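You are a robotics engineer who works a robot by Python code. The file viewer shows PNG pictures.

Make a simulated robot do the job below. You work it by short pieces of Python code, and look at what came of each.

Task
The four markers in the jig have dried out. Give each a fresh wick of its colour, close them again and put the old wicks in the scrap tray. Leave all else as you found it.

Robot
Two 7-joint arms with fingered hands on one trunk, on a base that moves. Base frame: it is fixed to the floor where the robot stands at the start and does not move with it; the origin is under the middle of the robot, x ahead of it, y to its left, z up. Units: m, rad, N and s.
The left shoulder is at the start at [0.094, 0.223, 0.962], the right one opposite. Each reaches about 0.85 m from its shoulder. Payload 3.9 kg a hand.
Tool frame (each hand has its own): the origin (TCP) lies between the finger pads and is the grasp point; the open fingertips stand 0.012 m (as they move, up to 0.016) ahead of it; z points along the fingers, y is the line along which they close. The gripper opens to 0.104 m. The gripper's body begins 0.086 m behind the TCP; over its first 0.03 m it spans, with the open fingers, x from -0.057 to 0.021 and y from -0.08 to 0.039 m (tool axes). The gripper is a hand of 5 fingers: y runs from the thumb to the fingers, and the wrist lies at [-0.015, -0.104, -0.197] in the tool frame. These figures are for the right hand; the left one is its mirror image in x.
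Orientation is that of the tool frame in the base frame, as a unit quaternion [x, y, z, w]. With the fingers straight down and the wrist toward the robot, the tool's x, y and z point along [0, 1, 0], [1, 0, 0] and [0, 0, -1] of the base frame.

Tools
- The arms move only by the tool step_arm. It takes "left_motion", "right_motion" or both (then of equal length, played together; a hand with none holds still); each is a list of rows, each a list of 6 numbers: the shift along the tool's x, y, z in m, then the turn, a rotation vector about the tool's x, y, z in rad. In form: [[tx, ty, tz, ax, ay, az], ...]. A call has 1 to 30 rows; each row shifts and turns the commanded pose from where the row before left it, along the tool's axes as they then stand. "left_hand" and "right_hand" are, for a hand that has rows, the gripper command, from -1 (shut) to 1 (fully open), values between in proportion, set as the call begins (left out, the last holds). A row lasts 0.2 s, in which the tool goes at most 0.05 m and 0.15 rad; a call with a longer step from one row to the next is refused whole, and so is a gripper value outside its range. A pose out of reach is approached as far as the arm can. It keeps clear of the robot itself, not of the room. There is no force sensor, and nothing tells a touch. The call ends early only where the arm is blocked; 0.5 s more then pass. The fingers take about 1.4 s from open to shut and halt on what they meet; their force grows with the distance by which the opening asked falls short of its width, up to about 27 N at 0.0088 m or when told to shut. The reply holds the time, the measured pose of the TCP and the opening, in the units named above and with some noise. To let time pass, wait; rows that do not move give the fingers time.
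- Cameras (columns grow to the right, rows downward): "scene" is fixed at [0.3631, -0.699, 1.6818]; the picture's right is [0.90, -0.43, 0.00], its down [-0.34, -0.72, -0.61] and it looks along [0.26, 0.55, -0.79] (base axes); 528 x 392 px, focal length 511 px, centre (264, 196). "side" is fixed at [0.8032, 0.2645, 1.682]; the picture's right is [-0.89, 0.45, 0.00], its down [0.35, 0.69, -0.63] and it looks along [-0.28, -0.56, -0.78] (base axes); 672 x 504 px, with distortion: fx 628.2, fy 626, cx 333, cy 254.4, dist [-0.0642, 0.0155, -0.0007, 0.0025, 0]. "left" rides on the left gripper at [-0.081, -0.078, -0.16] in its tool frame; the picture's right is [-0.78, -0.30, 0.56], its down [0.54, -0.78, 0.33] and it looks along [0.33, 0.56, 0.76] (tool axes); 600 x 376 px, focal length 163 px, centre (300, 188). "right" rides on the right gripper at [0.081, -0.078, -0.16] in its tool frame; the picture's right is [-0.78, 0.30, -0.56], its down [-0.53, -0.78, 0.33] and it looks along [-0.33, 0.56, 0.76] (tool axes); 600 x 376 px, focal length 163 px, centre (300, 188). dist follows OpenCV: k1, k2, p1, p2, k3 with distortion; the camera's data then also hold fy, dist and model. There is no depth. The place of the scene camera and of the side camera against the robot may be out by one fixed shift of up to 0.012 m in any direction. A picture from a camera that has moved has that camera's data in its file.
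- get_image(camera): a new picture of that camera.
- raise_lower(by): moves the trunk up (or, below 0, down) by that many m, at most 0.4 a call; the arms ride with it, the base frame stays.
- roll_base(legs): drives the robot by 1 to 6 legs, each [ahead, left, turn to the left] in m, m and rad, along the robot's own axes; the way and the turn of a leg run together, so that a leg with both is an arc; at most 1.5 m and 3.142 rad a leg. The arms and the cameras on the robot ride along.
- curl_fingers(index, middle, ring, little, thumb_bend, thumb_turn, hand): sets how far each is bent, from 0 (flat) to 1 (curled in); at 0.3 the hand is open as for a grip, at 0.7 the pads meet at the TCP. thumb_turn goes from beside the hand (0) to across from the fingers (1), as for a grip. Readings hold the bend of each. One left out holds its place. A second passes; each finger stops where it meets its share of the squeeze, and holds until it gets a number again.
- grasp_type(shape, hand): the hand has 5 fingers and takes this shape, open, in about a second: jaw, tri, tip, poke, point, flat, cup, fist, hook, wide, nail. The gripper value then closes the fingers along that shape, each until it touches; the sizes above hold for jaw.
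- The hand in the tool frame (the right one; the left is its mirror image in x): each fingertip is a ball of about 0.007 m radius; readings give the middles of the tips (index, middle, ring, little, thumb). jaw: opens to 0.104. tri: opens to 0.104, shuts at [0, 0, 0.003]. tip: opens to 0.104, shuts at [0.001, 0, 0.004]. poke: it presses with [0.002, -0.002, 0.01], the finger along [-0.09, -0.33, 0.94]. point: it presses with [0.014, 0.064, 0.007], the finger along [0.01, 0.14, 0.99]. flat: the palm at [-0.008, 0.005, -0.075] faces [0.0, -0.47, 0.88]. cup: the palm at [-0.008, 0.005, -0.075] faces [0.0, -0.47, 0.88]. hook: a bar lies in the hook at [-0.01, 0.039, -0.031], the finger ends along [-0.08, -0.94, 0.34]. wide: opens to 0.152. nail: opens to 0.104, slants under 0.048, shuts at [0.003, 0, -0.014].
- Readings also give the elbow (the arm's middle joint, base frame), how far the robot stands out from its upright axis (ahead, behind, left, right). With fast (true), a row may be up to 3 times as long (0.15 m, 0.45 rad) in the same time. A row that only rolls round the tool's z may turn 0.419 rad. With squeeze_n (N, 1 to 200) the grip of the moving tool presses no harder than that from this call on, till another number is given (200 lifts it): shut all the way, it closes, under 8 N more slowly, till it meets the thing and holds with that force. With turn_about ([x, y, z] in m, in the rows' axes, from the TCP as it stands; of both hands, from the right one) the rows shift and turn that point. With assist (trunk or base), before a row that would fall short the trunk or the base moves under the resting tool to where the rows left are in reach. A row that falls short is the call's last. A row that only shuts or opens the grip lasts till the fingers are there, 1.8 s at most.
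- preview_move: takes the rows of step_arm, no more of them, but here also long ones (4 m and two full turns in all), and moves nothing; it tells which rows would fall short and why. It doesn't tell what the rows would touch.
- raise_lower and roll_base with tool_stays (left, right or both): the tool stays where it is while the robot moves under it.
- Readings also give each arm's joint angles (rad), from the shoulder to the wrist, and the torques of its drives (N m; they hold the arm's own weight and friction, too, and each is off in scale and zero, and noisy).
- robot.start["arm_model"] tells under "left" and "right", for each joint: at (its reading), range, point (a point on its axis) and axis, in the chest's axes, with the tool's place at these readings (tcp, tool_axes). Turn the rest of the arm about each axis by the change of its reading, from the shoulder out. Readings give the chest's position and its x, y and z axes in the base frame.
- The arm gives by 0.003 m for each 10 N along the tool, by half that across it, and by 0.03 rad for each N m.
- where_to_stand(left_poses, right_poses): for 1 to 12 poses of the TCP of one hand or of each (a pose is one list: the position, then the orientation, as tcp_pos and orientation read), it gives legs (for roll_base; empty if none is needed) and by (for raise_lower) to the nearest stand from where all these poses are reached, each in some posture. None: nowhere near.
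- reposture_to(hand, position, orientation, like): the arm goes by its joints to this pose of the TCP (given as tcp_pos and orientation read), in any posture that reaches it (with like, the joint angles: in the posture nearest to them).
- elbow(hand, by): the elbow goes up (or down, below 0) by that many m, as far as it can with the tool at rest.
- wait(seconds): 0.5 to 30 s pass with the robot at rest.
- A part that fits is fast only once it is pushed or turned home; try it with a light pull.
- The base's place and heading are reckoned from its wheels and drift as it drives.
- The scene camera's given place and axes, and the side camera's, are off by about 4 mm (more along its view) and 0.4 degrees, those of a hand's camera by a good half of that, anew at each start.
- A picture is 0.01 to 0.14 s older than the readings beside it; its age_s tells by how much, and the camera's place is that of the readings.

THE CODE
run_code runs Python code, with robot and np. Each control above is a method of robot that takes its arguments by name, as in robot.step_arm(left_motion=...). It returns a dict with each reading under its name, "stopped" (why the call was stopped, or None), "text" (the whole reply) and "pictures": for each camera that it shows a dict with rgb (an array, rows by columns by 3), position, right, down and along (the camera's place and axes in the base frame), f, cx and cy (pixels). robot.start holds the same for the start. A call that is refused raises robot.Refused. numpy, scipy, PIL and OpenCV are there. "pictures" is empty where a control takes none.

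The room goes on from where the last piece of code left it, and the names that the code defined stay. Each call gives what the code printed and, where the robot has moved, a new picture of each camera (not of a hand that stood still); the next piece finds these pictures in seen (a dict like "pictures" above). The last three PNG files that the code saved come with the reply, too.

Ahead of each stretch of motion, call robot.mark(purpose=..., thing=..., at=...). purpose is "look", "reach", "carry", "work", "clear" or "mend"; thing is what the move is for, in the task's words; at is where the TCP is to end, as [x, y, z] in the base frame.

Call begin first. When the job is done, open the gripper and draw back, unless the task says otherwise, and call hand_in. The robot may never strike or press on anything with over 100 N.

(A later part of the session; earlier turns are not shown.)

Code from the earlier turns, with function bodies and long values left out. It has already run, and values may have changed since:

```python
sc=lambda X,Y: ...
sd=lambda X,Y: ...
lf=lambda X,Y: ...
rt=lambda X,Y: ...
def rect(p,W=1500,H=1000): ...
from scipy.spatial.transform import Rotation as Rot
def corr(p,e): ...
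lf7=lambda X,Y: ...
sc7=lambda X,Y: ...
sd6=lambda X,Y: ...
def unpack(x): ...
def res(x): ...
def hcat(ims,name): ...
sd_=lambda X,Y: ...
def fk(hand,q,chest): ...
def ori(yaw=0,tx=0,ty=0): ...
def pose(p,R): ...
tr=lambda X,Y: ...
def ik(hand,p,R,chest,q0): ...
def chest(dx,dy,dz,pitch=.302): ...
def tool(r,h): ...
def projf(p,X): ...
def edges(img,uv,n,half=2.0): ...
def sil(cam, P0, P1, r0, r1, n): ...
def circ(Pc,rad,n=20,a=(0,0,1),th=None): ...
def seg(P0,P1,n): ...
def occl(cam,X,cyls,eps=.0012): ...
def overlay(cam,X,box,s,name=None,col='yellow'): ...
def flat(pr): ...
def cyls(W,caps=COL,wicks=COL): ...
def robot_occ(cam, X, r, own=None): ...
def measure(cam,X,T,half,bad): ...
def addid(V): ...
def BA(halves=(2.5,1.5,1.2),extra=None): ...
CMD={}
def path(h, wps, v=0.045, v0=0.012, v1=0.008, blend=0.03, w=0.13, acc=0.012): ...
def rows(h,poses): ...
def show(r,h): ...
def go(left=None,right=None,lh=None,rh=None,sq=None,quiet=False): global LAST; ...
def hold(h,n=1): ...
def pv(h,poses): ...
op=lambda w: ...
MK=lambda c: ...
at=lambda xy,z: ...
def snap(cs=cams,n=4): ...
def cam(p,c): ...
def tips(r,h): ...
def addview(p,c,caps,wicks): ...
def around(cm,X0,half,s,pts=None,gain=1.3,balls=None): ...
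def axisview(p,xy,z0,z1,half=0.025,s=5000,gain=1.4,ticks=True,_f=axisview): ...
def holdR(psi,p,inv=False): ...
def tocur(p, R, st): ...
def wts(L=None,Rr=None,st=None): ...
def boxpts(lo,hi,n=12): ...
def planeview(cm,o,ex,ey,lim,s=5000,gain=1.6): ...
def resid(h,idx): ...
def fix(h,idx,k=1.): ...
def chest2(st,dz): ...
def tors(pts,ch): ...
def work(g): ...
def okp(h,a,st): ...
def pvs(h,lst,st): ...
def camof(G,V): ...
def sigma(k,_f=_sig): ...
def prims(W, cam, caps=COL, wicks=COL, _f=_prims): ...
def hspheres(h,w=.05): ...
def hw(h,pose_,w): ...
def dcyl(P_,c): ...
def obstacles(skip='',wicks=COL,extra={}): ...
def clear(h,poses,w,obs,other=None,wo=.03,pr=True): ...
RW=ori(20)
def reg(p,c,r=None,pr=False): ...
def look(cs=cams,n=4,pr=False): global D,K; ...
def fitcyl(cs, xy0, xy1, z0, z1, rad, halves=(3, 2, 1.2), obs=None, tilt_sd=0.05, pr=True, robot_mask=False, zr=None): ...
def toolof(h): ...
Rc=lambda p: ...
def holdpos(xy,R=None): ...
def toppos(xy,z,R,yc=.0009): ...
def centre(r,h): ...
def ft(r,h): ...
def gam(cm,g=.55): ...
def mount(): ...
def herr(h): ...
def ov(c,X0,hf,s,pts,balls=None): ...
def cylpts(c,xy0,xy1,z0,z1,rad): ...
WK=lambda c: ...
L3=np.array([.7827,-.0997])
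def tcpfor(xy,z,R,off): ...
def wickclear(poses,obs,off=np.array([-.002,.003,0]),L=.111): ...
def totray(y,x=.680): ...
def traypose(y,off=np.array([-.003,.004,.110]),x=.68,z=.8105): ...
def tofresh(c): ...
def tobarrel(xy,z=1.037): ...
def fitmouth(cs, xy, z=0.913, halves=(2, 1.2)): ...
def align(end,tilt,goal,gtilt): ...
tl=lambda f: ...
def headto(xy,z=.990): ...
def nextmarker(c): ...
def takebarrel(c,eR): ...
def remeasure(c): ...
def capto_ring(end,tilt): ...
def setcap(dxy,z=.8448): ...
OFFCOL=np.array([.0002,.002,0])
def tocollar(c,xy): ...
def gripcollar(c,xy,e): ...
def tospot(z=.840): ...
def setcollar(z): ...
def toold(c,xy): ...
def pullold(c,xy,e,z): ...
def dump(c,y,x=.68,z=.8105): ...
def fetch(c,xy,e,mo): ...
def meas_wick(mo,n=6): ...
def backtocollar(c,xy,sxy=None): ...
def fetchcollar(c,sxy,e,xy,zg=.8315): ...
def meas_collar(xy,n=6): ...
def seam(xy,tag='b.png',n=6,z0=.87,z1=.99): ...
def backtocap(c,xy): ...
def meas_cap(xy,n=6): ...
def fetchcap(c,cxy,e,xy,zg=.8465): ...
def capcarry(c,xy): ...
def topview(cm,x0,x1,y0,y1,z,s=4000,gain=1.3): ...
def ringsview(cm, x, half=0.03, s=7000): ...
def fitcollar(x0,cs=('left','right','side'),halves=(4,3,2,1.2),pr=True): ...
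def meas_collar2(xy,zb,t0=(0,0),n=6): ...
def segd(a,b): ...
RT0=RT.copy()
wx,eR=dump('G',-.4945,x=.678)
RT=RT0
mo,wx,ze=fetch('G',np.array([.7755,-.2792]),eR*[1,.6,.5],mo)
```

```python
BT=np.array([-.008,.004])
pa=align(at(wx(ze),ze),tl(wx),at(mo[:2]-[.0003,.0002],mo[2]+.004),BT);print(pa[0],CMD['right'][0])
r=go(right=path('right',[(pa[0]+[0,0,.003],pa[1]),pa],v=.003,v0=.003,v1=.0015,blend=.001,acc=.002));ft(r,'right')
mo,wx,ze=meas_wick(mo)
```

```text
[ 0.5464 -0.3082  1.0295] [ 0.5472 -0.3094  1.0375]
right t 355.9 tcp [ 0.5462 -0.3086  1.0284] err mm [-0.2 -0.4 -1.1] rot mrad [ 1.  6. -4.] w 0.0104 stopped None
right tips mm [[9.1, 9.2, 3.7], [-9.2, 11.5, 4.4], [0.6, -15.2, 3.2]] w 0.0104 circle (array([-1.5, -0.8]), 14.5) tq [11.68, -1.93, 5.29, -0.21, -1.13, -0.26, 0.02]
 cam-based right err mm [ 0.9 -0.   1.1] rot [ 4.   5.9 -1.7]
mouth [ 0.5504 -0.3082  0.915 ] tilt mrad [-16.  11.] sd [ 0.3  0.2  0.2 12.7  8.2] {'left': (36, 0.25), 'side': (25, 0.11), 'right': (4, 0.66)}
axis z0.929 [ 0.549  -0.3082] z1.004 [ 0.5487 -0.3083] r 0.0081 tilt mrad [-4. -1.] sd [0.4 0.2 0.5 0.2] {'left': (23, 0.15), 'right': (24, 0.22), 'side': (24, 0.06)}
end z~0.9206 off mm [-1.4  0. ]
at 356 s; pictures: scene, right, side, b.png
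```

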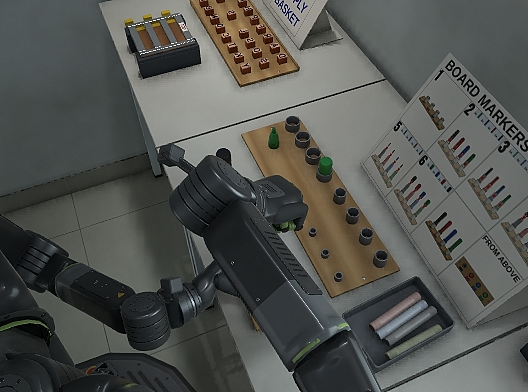

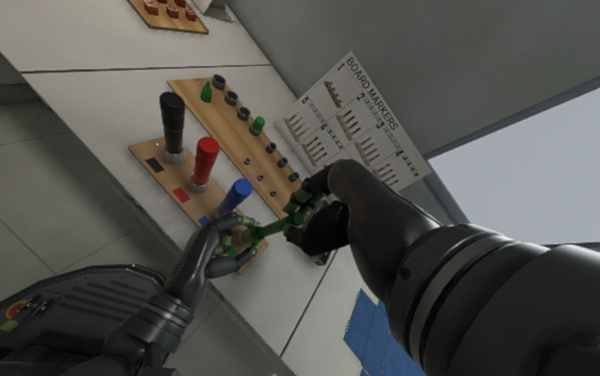

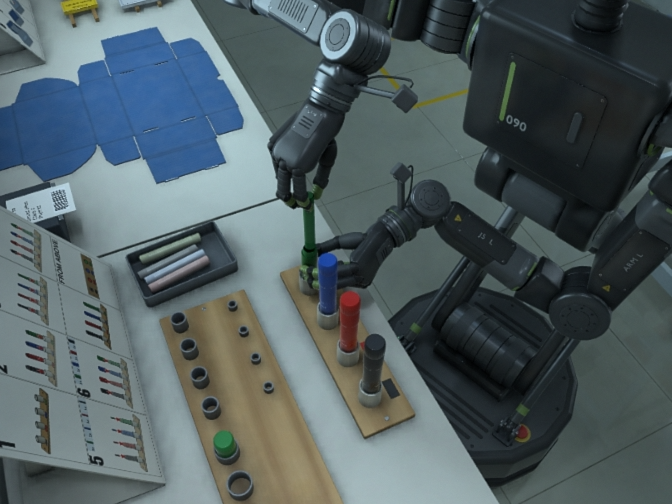

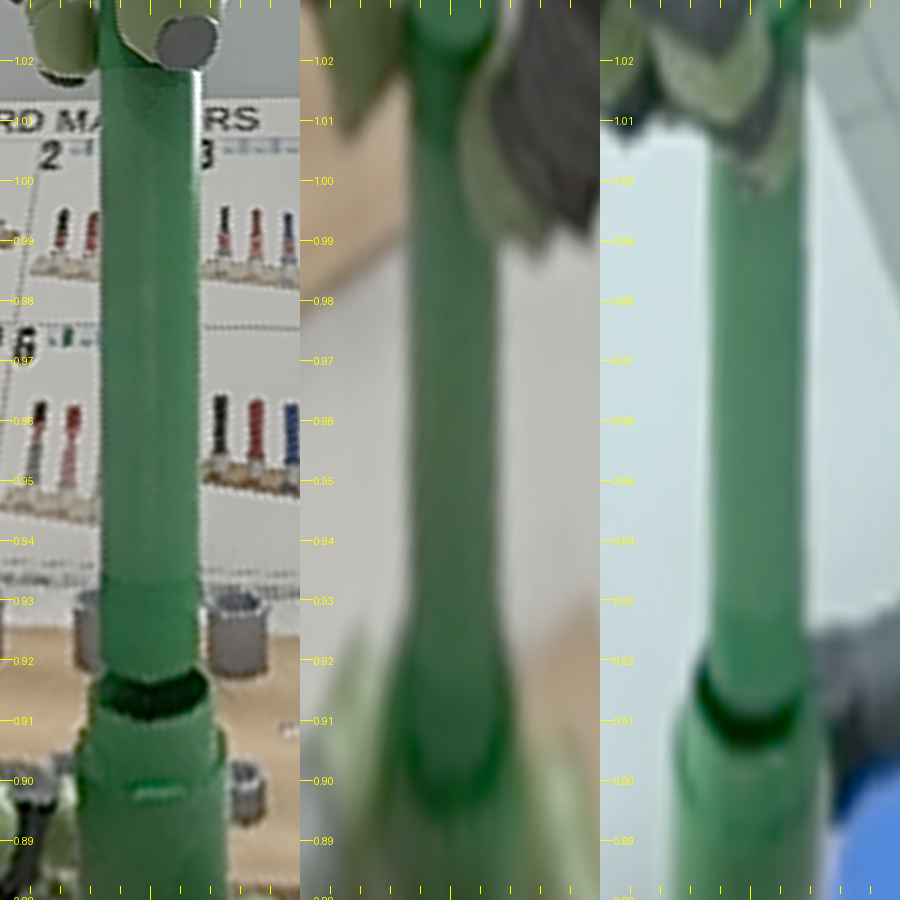

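```python
r=go(right=path('right',[(CMD['right'][0]+[.0013,0,-.0038],None)],v=.002,v0=.002,v1=.001));ft(r,'right')
mo2,wx,ze=meas_wick(mo)
off=wx(ze)-(mo2[:2]+mo[:2])/2;print(off)
if np.linalg.norm(off)<.0009:
    p0=CMD['right'][0]-np.r_[off*.6,0]
    r=go(right=path('right',[(p0-[0,0,.0005],None),(p0-[0,0,.0065],None)],v=.002,v0=.001,v1=.002,blend=.0002,acc=.001));ft(r,'right')
    look(['left','right','side'],n=3);e=herr('right')
    hcat([axisview(gam(K[k]),mo[:2],.88,1.03,half=.025,s=6000,gain=1.1) for k in('left','right','side')],'a.png')
```

```text
right t 356.7 tcp [ 0.5479 -0.308   1.0267] err mm [0.2 0.2 1. ] rot mrad [ 1.  6. -4.] w 0.0104 stopped None
right tips mm [[9.1, 9.2, 3.7], [-9.2, 11.5, 4.4], [0.6, -15.2, 3.2]] w 0.0104 circle (array([-1.5, -0.8]), 14.5) tq [11.43, -3.03, 5.35, -0.61, -1.16, -0.27, 0.04]
 cam-based right err mm [0.7 0.1 1.4] rot [ 2.7  5.5 -1.9]
mouth [ 0.5508 -0.308   0.9148] tilt mrad [-6. 17.] sd [ 0.3  0.2  0.2 12.8  7.9] {'left': (35, 0.22), 'side': (25, 0.09), 'right': (4, 0.85)}
axis z0.925 [ 0.5498 -0.3082] z1.000 [ 0.5505 -0.3083] r 0.0081 tilt mrad [ 9. -1.] sd [0.4 0.2 0.5 0.2] {'left': (23, 0.17), 'right': (24, 0.22), 'side': (24, 0.08)}
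end z~0.9171 off mm [-1.  -0.2]
[-0.0009 -0.0001]
right t 357.7 tcp [ 0.5477 -0.3075  1.0197] err mm [-0.5  0.7  0.5] rot mrad [ 6.  5. -1.] w 0.0104 stopped None
right tips mm [[9.1, 9.2, 3.7], [-8.6, 11.3, 5.0], [0.6, -15.2, 3.2]] w 0.0104 circle (array([-1.1, -0.9]), 14.4) tq [11.41, -2.86, 5.15, -0.15, -1.21, -0.19, 0.07]
 cam-based right err mm [0.3 0.3 0.8] rot [ 3.   5.3 -1.2]
at 358 s; pictures: scene, right, side, b.png, a.png
```

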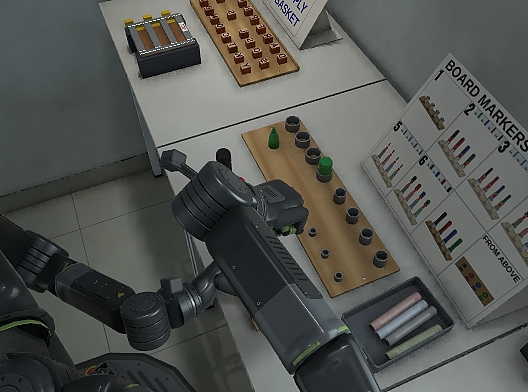

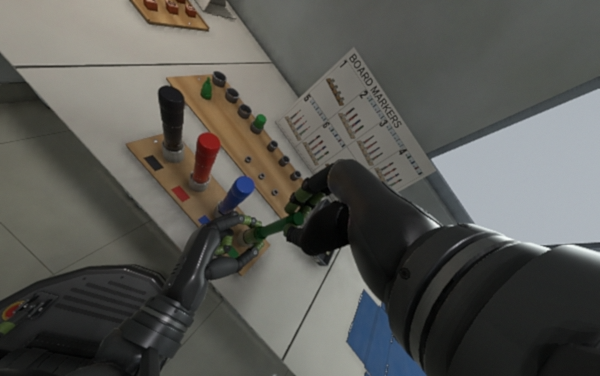

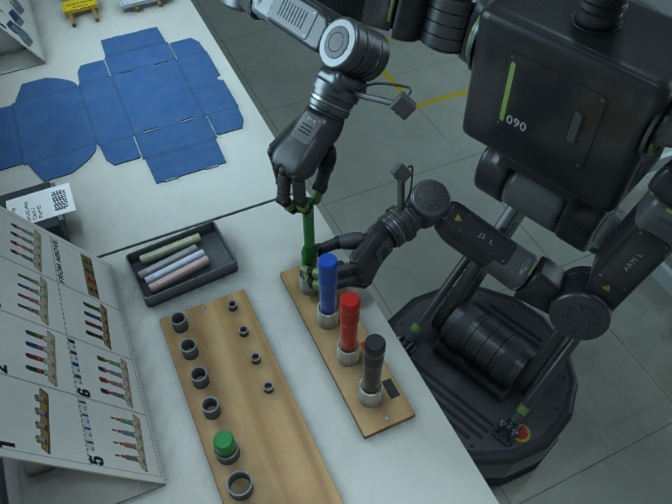

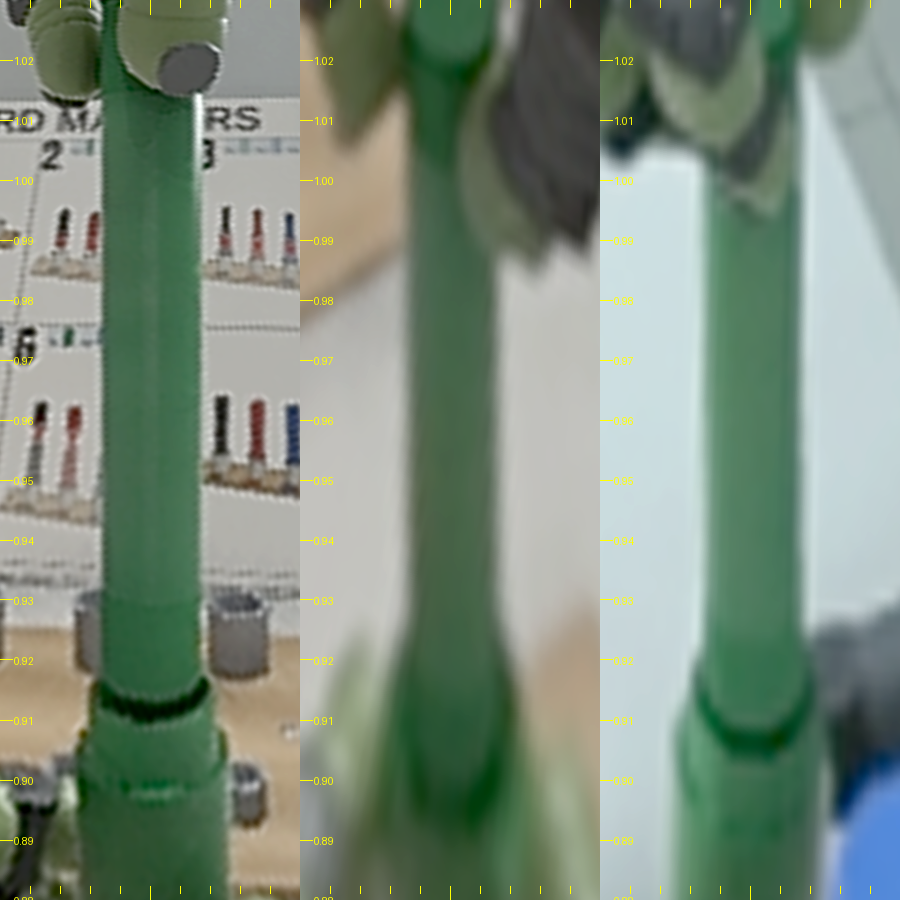

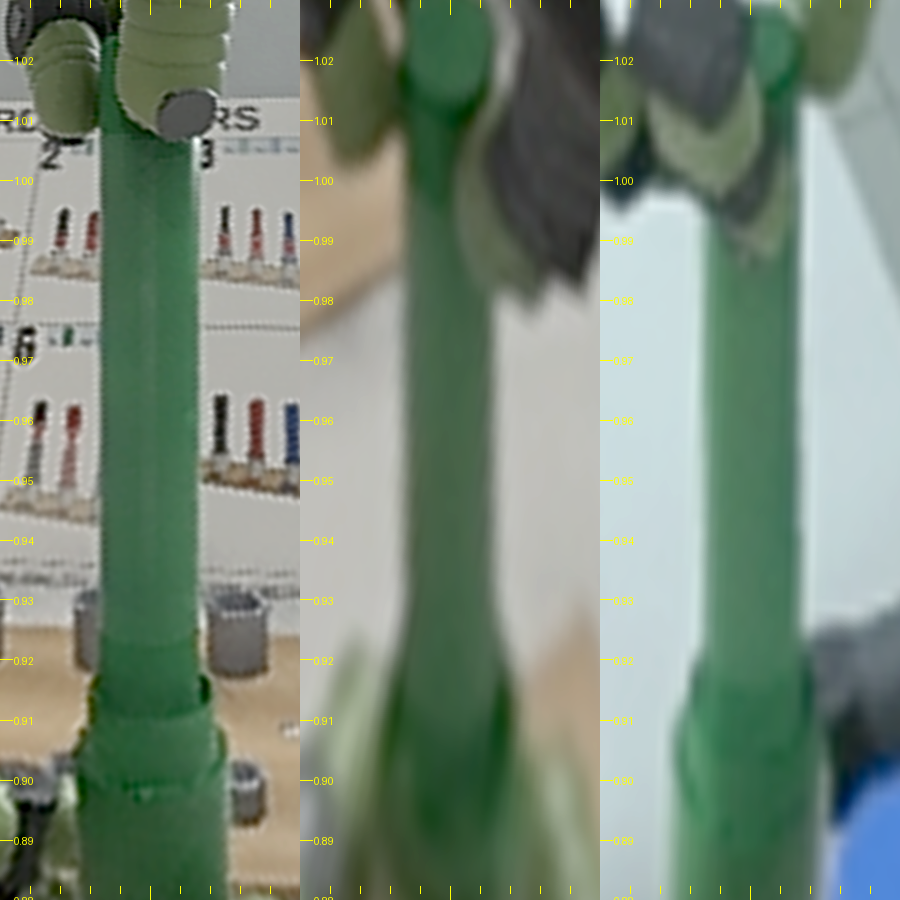

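```python
p0=CMD['right'][0]
r=go(right=path('right',[(at(p0[:2]+[-.0005,.0002],.99),None),(at(p0[:2]+[0,0],.9280),None)],v=.012,v0=.004,v1=.002,acc=.003,blend=.005));ft(r,'right')
look(['left','right','side'],n=3);e=herr('right')
hcat([axisview(gam(K[k]),mo[:2],.87,.97,half=.025,s=7000,gain=1.1) for k in('left','right','side')],'b.png')
```

```text
right t 360.2 tcp [ 0.5479 -0.3086  0.9298] err mm [-0.3 -0.4  1.8] rot mrad [ 3.  8. -1.] w 0.0105 stopped None
right tips mm [[9.1, 9.2, 3.7], [-9.1, 12.1, 3.6], [0.6, -15.2, 3.2]] w 0.0105 circle (array([-1.8, -0.7]), 14.7) tq [10.78, -0.34, 4.9, 1.39, -0.85, -0.28, -0.01]
 cam-based right err mm [0.6 0.4 0.4] rot [ 3.8  5.2 -1.3]
at 360 s; pictures: scene, right, side, b.png
```

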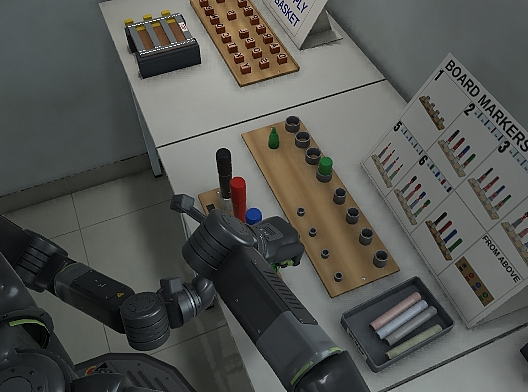

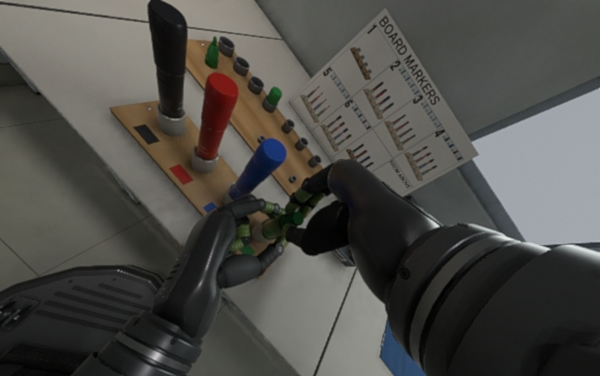

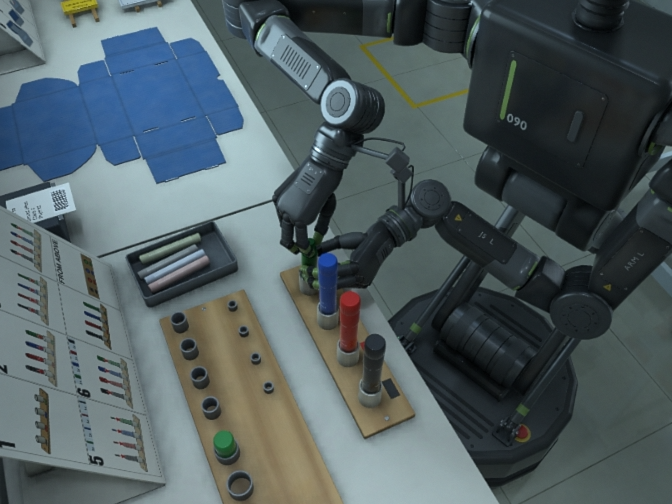

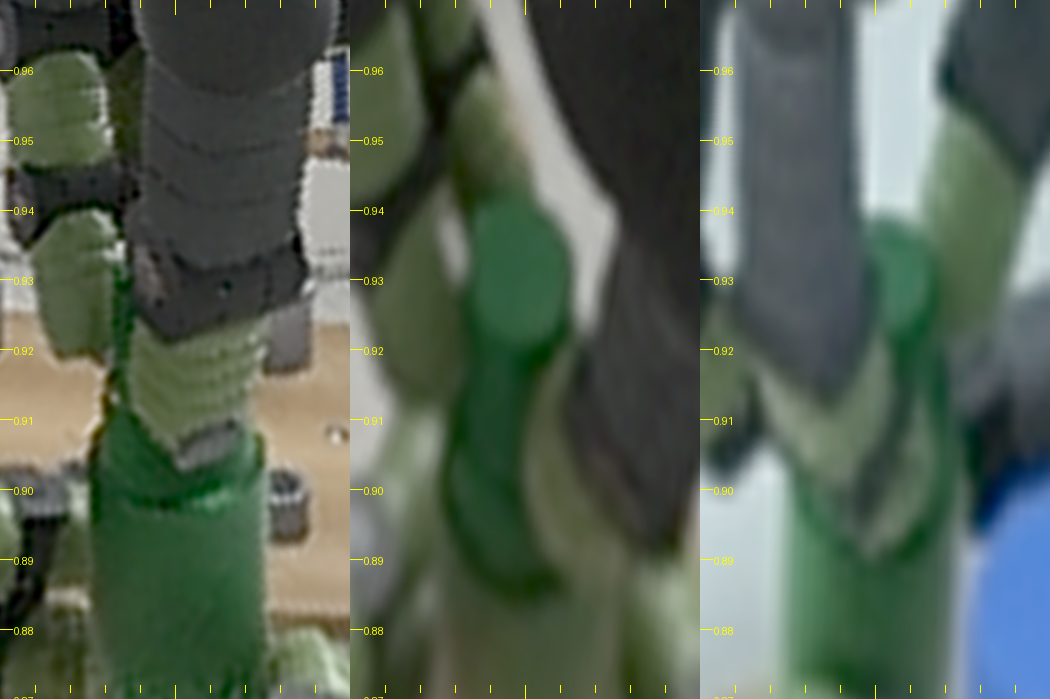

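```python
xyG=np.array([.5505,-.3083]);SG=np.array([.7235,.0329])
p0=CMD['right'][0];pt=tcpfor(SG,.868,RW,OFFCOL)
pl=path('right',[(at(p0,.985),RW),(np.array([.66,p0[1]+.03,.99]),RW),(at(pt,.93),RW),(pt,RW)],blend=.03,v0=.008)
o=clear('right',pl,.036,obstacles('G',wicks='',extra=dict(cap=(*L3,.8,.86,.018),col=(*SG,.8,.866,.004))))
assert o[0][1]>8
cx,cx2,eR=backtocollar('G',xyG,SG)
```

```text
right 15 rows; clearance mm [('col', 13, 14), ('markerB', 36, 0), ('hand', 37, 0), ('table', 48, 14)]
right t 362.0 tcp [ 0.5477 -0.3086  0.9295] err mm [-0.5 -0.4  1.5] rot mrad [ 3.  5. -2.] w 0.0364 stopped None
right 15 rows; clearance mm [('old', 8, 0), ('markerB', 36, 0), ('hand', 37, 0), ('table', 48, 14)]
right t 366.2 tcp [0.7222 0.0315 0.8692] err mm [ 0.5 -0.5  1.2] rot mrad [ 3.  0. -4.] w 0.0364 stopped None
 cam-based right err mm [ 1.4 -0.3  1.1] rot [ 4.5  0.  -0.9]
axis z0.806 [0.7234 0.0334] z0.819 [0.7234 0.0334] r 0.0123 tilt mrad [-0. -0.] sd [0.2 0.2 0.2 0.2] {'right': (19, 0.09), 'side': (0, None), 'scene': (24, 0.09)}
axis z0.821 [0.7241 0.0345] z0.835 [0.7241 0.0345] r 0.0109 tilt mrad [ 0. -0.] sd [0.4 0.3 0.4 0.3] {'right': (8, 0.08), 'side': (0, None), 'scene': (17, 0.2)}
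at 366 s; pictures: scene, right, side, a.png, b.png
```

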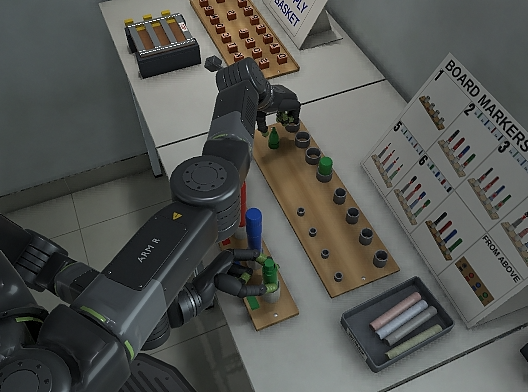

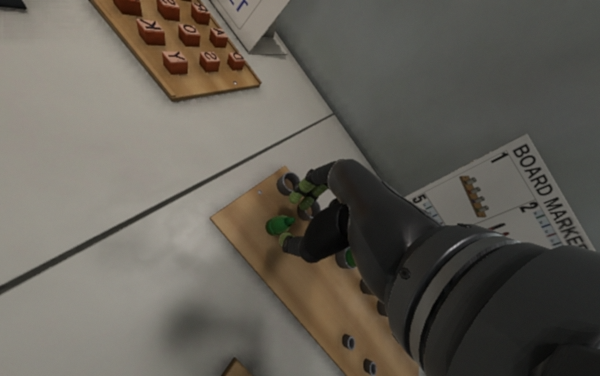

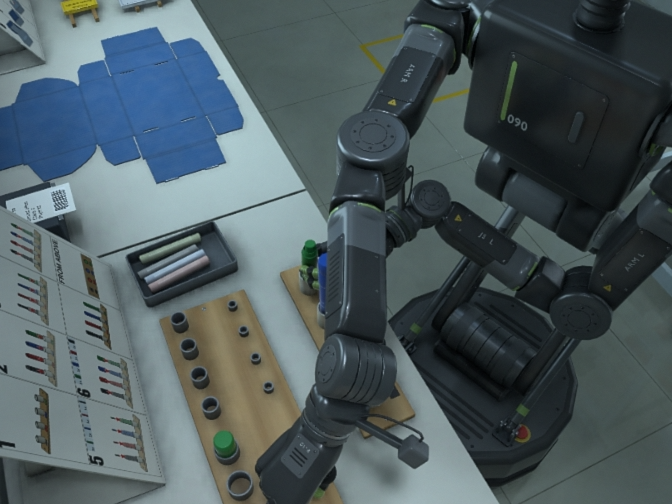

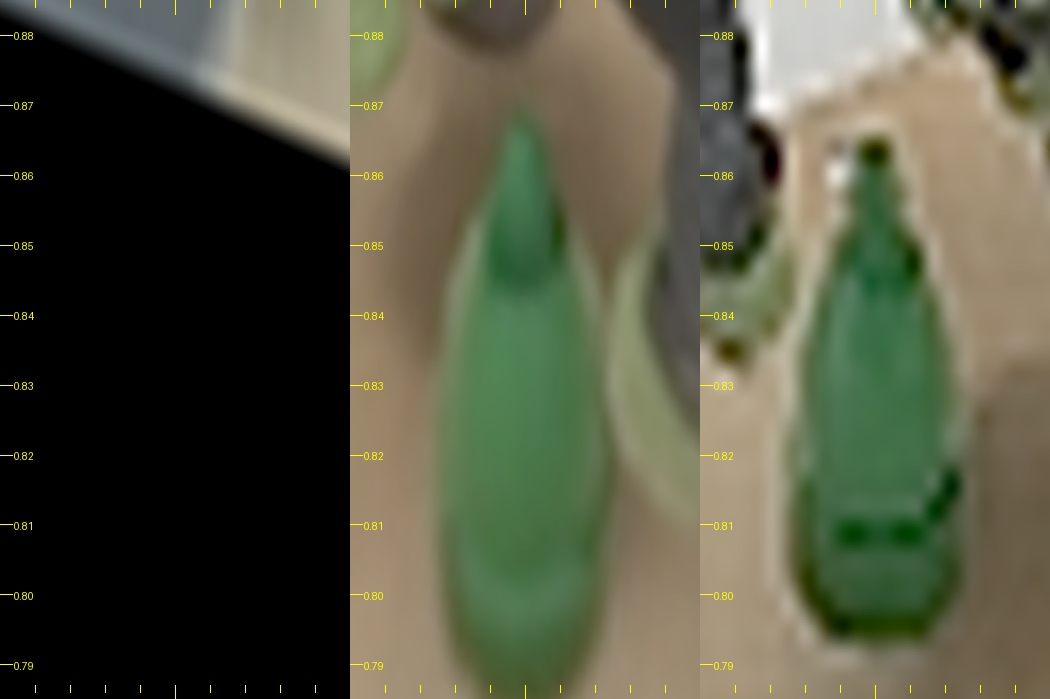

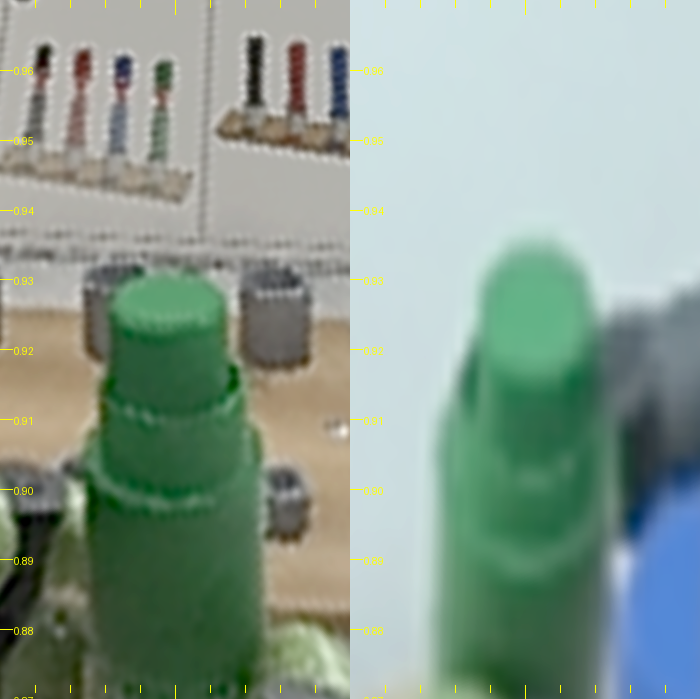

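```python
bx,cx,zb=fetchcollar('G',np.array([.7237,.0337]),eR*.7,xyG,zg=.8308)
for t in([0,0],[.08,-.03]): xc=fitcollar(np.r_[cx(zb+.003),.9385,t],halves=(3,2,1.2))
hcat([ringsview(K[k],xc) for k in('left','right','side')],'a.png')
```

```text
right t 367.1 tcp [0.7211 0.032  0.8314] err mm [ 0.2 -1.1  0.6] rot mrad [ 4.  2. -4.] w 0.0364 stopped None
right t 368.3 tcp [0.721  0.0321 0.8319] err mm [ 0.1 -1.   1.1] rot mrad [ 3.  0. -4.] w 0.0167 stopped None
right tips mm [[8.4, 14.3, 2.9], [-9.3, 17.0, 4.2], [1.9, -13.0, 1.5]] w 0.0167 circle (array([-2.5,  2.5]), 16.1) tq [19.29, -2.68, 1.8, 0.81, -0.64, -0.45, 0.0]
right 17 rows; clearance mm [('table', 21, 0), ('old', 27, 16), ('markerB', 38, 16), ('markerK', 47, 0)]
  wick clearance [('old', 6, 16), ('markerB', 49, 13), ('sleeveG', 88, 16)]
right t 372.9 tcp [ 0.548  -0.3083  0.9676] err mm [-0.7  0.9  1.6] rot mrad [ 2.  3. -4.] w 0.0144 stopped None
right tips mm [[7.7, 11.5, 2.8], [-8.3, 15.6, 4.7], [-1.3, -14.9, 3.1]] w 0.0144 circle (array([-3.6,  0.6]), 15.7) tq [11.5, -1.18, 5.47, 0.52, -1.1, -0.21, 0.0]
 cam-based right err mm [1.1 0.1 0.7] rot [ 3.3  3.1 -2. ]
axis z0.878 [ 0.5509 -0.3086] z0.902 [ 0.5508 -0.3084] r 0.0124 tilt mrad [-7. 10.] sd [0.3 0.2 0.3 0.2] {'left': (24, 0.25), 'right': (8, 0.19), 'side': (24, 0.17)}
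axis z0.940 [ 0.5521 -0.309 ] z0.953 [ 0.5522 -0.3092] r 0.0125 tilt mrad [  7. -21.] sd [0.2 0.2 0.3 0.2] {'left': (23, 0.12), 'right': (12, 0.09), 'side': (19, 0.14)}
bottom z~0.9392 off mm [ 1.5 -0.8] tool says [ 0.5515 -0.3081  0.9392]
collar [ 0.5521 -0.3091  0.9385] tilt [-14.  11.] sd [ 0.3  0.2  1.5 12.   6.5] {'left': (12, 0.19), 'right': (9, 0.22), 'side': (15, 0.25)}
collar [ 0.5517 -0.3087  0.9385] tilt [ 81. -47.] sd [ 0.3  0.2  1.5 10.2  9.4] {'left': (11, 0.09), 'right': (10, 0.22), 'side': (16, 0.15)}
at 373 s; pictures: scene, right, side, b.png, a.png
```

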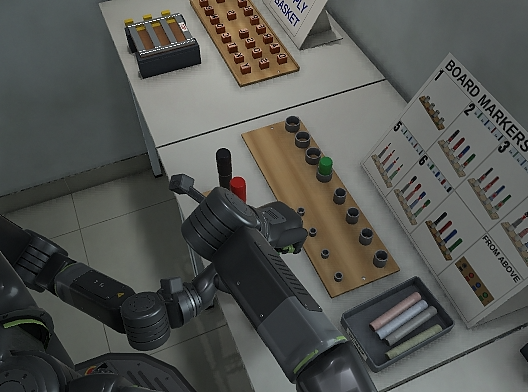

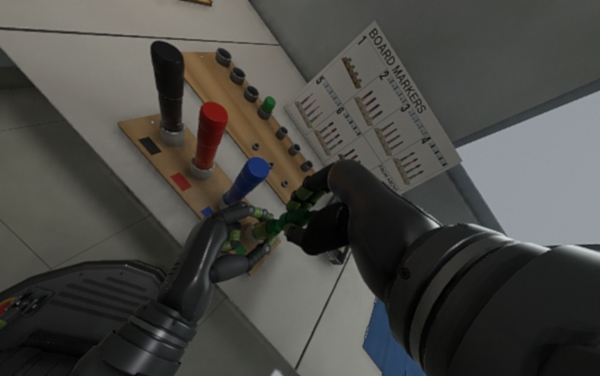

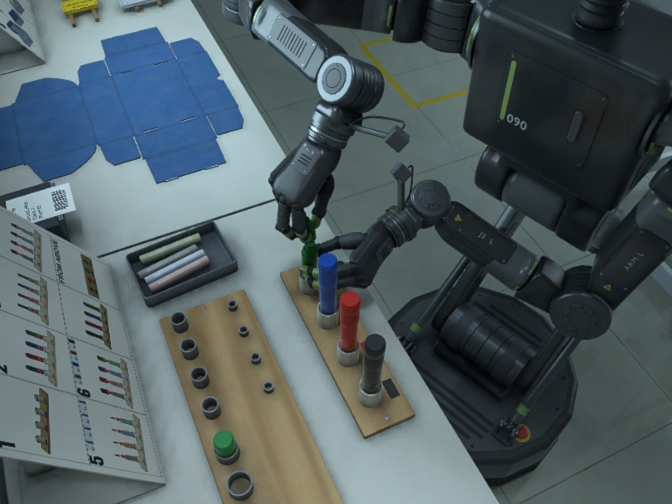

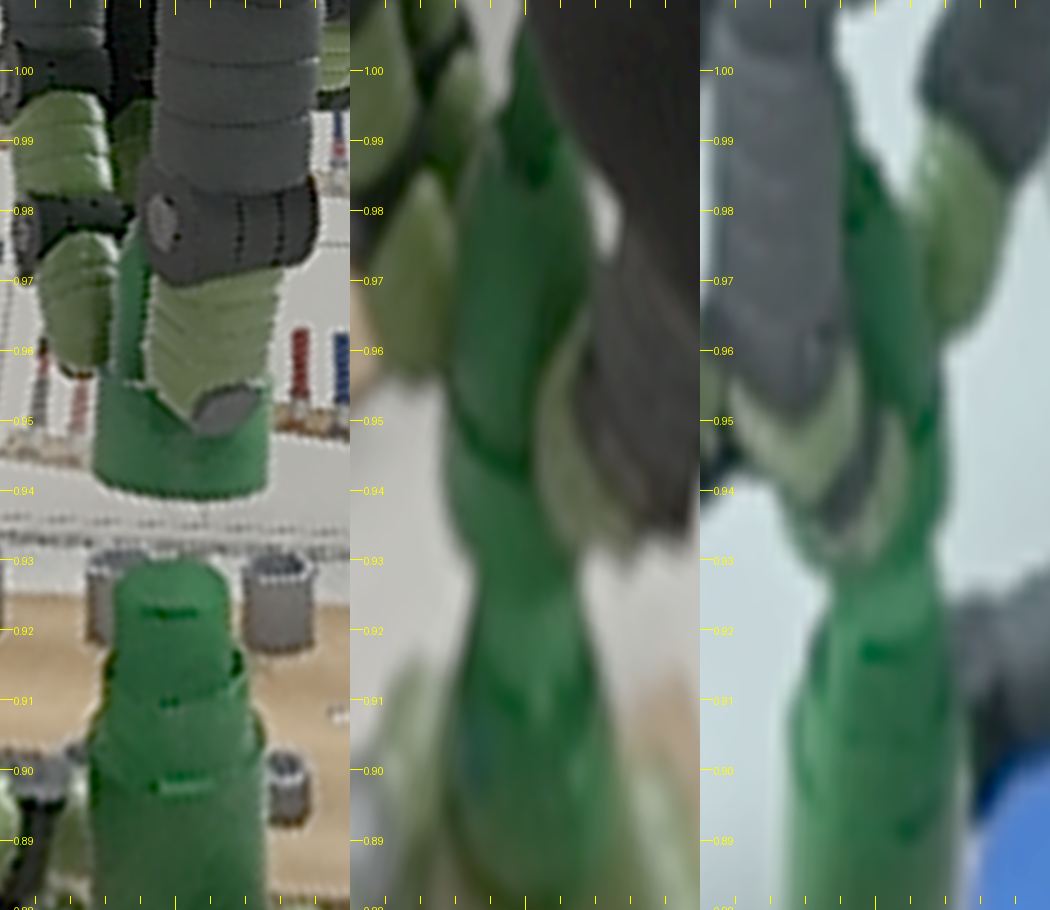

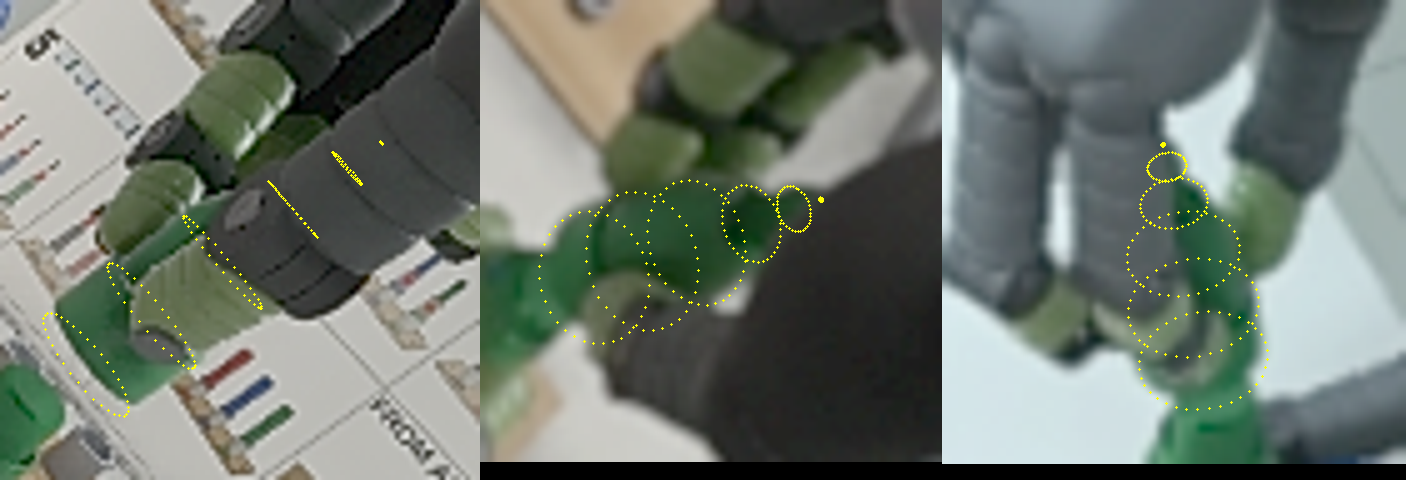

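```python
xc=fitcollar(np.r_[xc[:2],.941,xc[3:]],halves=(2,1.2))
xyG=bx(.913)-[.0001,0];print(xyG)
pa=align(xc[:3],xc[3:]*.95,at(xyG,.933),np.array([-.006,.005]));print(pa[0],CMD['right'][0])
pl=path('right',[pa,(pa[0]-[0,0,.0155],None)],v=.006,v0=.003,v1=.003,blend=.002,acc=.003,w=.05)
o=clear('right',pl,.016,obstacles('G',wicks=''));assert o[0][1]>8
r=go(right=pl);ft(r,'right')
look(['left','right','side'],n=6);e=herr('right')
bx=fitcyl(['left','right','side'],xyG,xyG,.878,.902,.0123,tilt_sd=.015,zr={'right':(.885,.902),'side':(.88,.90)})
x2=fitcollar(np.r_[bx(.913),.9175,-.006,.005],halves=(1.5,1.2));print('off',(x2[:2]-bx(.913))*1e3)
hcat([ringsview(K[k],x2) for k in('left','right','side')],'a.png')
hcat([axisview(gam(K[k]),bx(.913),.88,1.01,half=.025,s=7000,gain=1.1) for k in('left','right','side')],'b.png')
```

```text
collar [ 0.5518 -0.3087  0.941 ] tilt [ 86. -66.] sd [ 0.4  0.2  1.5 10.7  8.5] {'left': (11, 0.12), 'right': (9, 0.19), 'side': (15, 0.24)}
[ 0.5506 -0.3083]
[ 0.5453 -0.307   0.9576] [ 0.5487 -0.3092  0.966 ]
right 6 rows; clearance mm [('markerB', 32, 5), ('hand', 37, 5), ('sleeveG', 85, 5), ('sleeveB', 95, 5)]
right t 374.7 tcp [ 0.5462 -0.308   0.9415] err mm [ 0.9 -1.  -0.6] rot mrad [-0.  1. -3.] w 0.0148 stopped None
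right tips mm [[10.1, 10.8, 2.9], [-8.3, 15.6, 4.7], [0.1, -14.0, 2.7]] w 0.0148 circle (array([-2.2,  1.3]), 15.5) tq [12.19, -1.08, 5.41, 0.77, -1.14, 0.0, 0.03]
 cam-based right err mm [1.3 0.2 0.8] rot [-0.3  1.1 -3.5]
axis z0.878 [ 0.551  -0.3087] z0.902 [ 0.5508 -0.3084] r 0.0124 tilt mrad [-9. 10.] sd [0.3 0.2 0.2 0.2] {'left': (23, 0.28), 'right': (15, 0.12), 'side': (24, 0.21)}
collar [ 0.5517 -0.308   0.9175] tilt [-56.   7.] sd [ 0.5  0.2  1.5 12.5  8.2] {'left': (13, 0.25), 'right': (5, 0.21), 'side': (10, 0.12)}
off [0.991  0.3052]
at 375 s; pictures: scene, right, side, a.png, b.png
```

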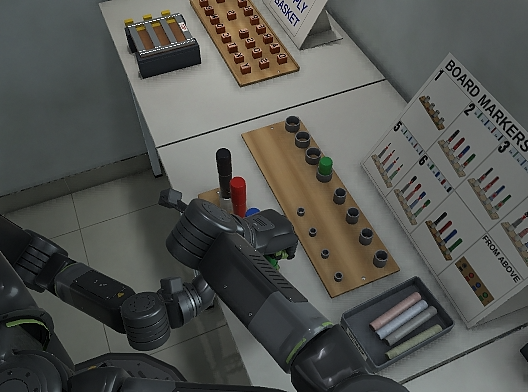

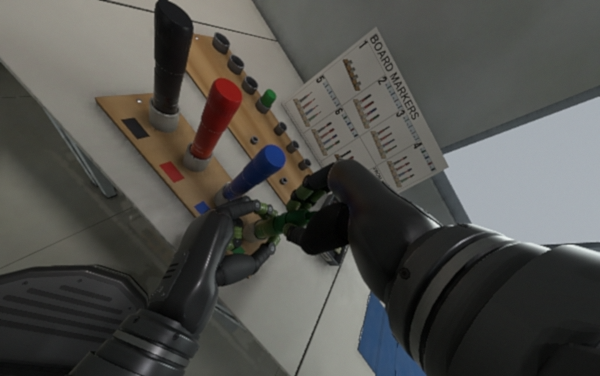

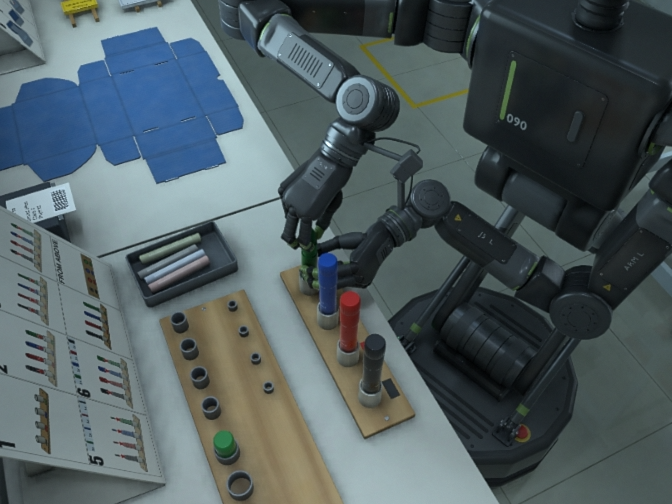

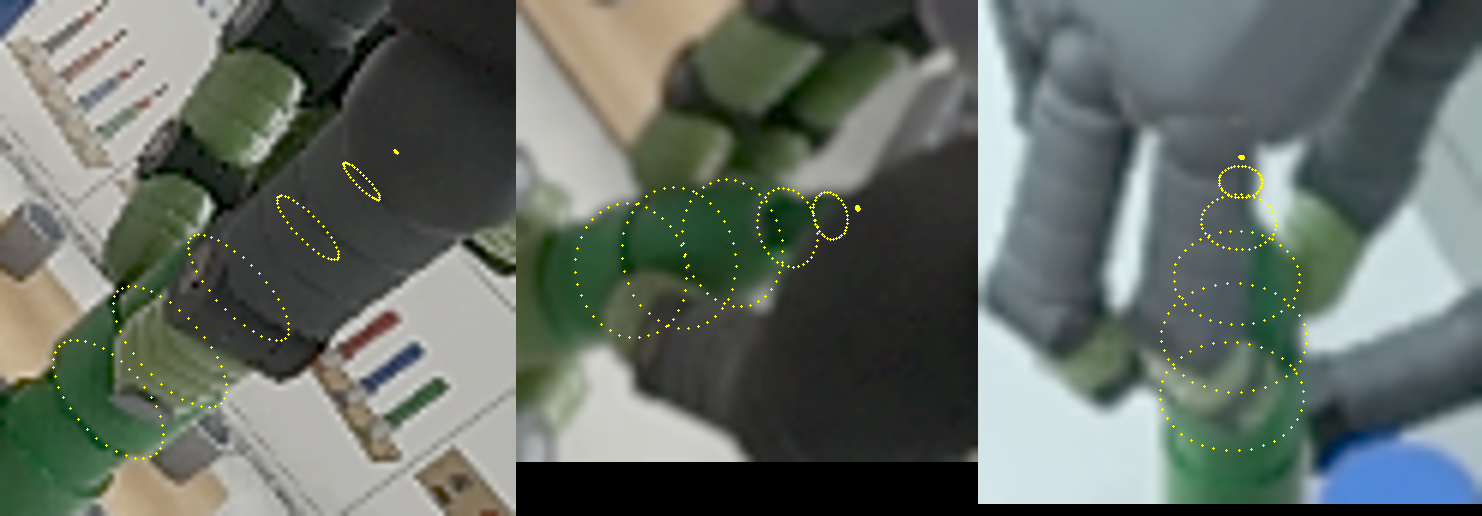

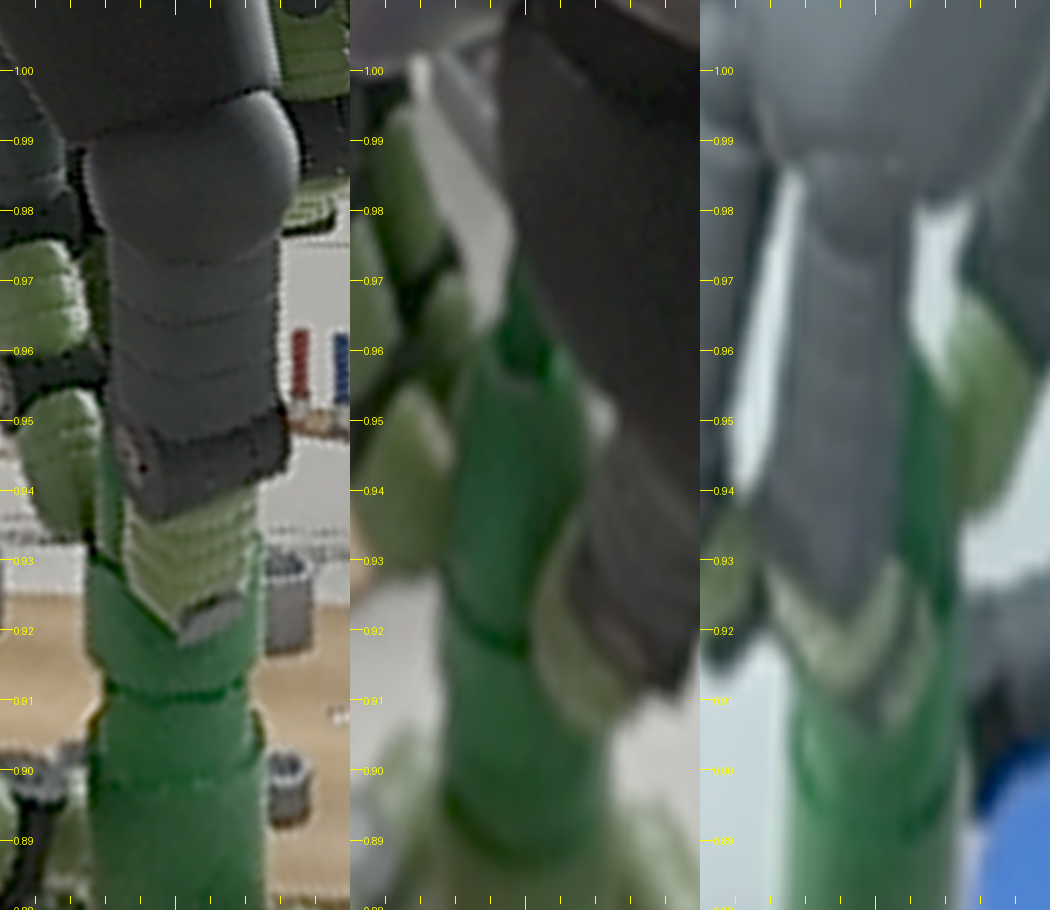

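```python
xyG=bx(.913)
pa=align(at(xyG+[.0003,.0002],.916),np.array([-.022,.008]),at(xyG,.9155),np.array([-.008,.006]));print(pa[0],CMD['right'][0])
robot.mark(purpose="work",thing="collar of the green marker, pressed home",at=at(pa[0],.92).tolist())
r=go(right=path('right',[pa,(at(pa[0],.9305),None)],v=.003,v0=.002,v1=.002,blend=.0005,acc=.002));ft(r,'right')
e=seam(xyG)
```

```text
[ 0.5454 -0.3073  0.9417] [ 0.5453 -0.307   0.9421]
right t 376.1 tcp [ 0.5455 -0.307   0.9325] err mm [0.1 0.3 2. ] rot mrad [ 6. -2. -0.] w 0.0153 stopped None
right tips mm [[10.1, 10.8, 2.9], [-9.3, 16.2, 3.4], [0.1, -14.0, 2.7]] w 0.0153 circle (array([-2.9,  1.6]), 15.9) tq [11.79, -0.15, 5.15, 1.13, -1.31, -0.03, 0.04]
 cam-based right err mm [1.2 0.3 1.1] rot [ 5.8 -2.  -2.8]
at 376 s; pictures: scene, right, side, b.png
```

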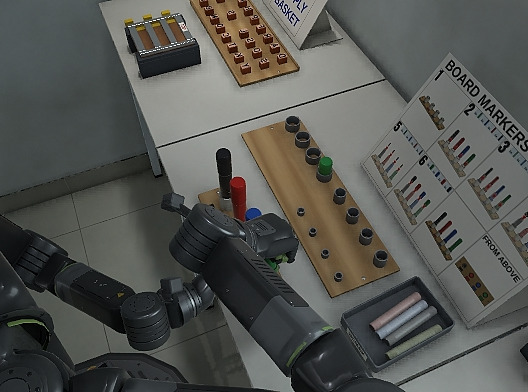

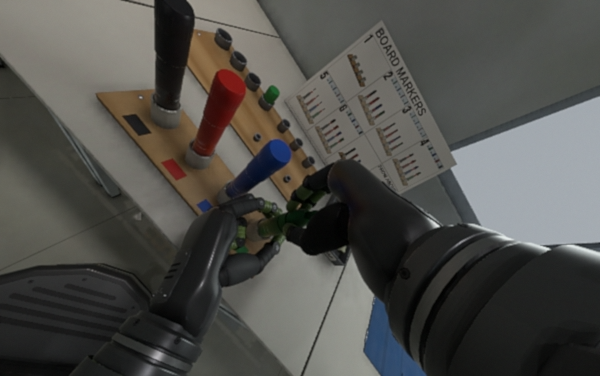

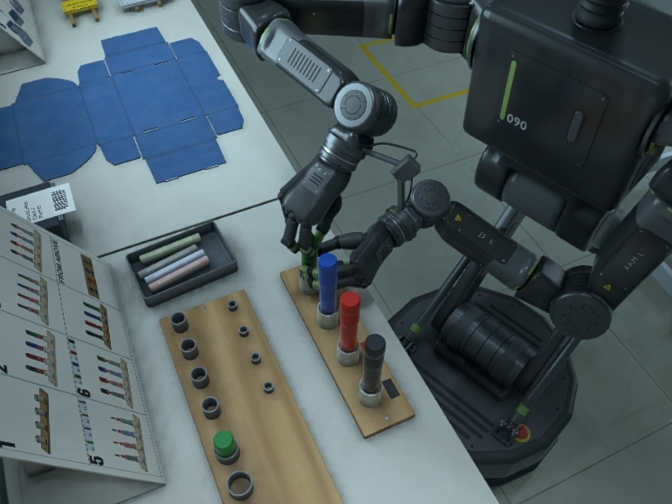

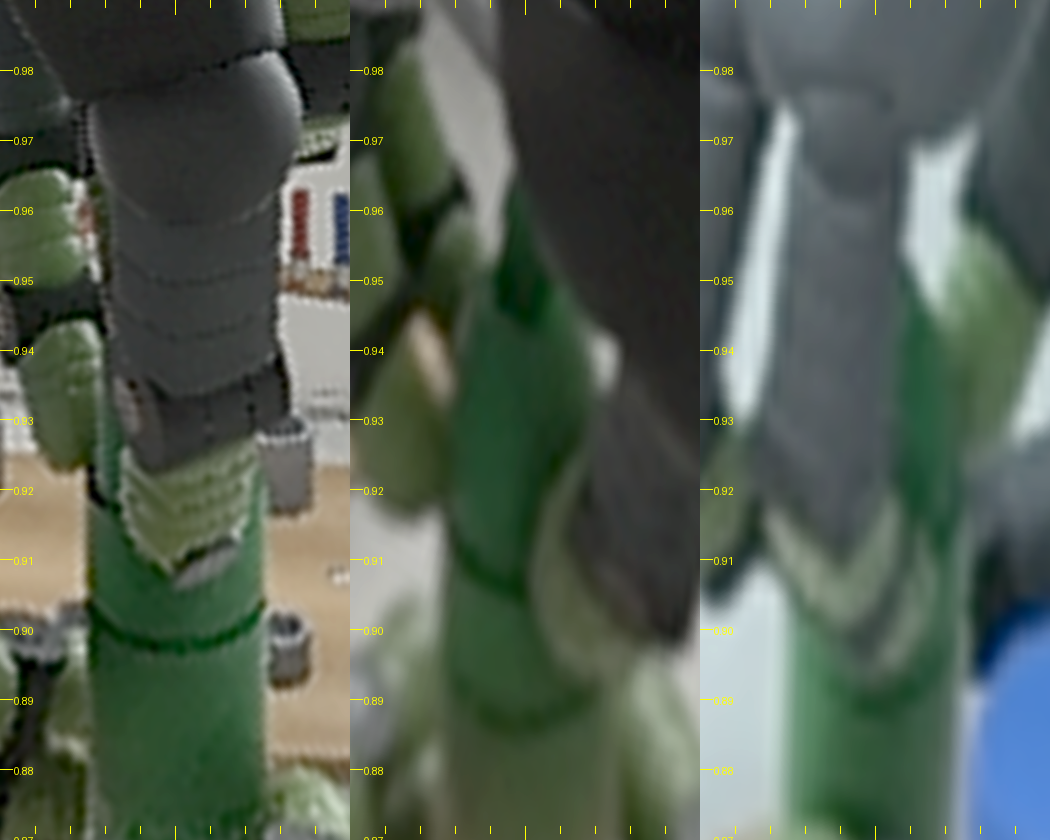

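```python
r=go(right=hold('right'),rh=op(.0075));ft(r,'right')
pseat=CMD['right'][0].copy()
r=go(right=path('right',[(pseat+[-.0010,-.0012,-.0108],None)],v=.002,v0=.002,v1=.002));ft(r,'right')
e=seam(xyG)
```

```text
right t 376.6 tcp [ 0.5454 -0.3071  0.9324] err mm [0.  0.2 1.9] rot mrad [ 4. -1. -1.] w 0.0146 stopped None
right tips mm [[8.9, 10.2, 3.1], [-8.9, 16.2, 4.5], [-0.2, -13.8, 3.6]] w 0.0146 circle (array([-4. ,  1.4]), 15.6) tq [12.3, -0.71, 5.31, 0.98, -1.15, 0.02, 0.02]
right t 378.1 tcp [ 0.5469 -0.3063  0.929 ] err mm [2.5 2.2 9.3] rot mrad [ 10. -14.  -4.] w 0.0146 stopped None
right tips mm [[9.6, 10.2, 1.6], [-10.0, 15.7, 2.8], [0.5, -12.8, 2.1]] w 0.0146 circle (array([-3.3,  2. ]), 15.3) tq [5.44, -1.76, 0.32, 1.07, 2.1, -0.27, 0.03]
 cam-based right err mm [3.1 2.  8.7] rot [  9.  -16.6  -2.3]
at 378 s; pictures: scene, right, side, b.png
```

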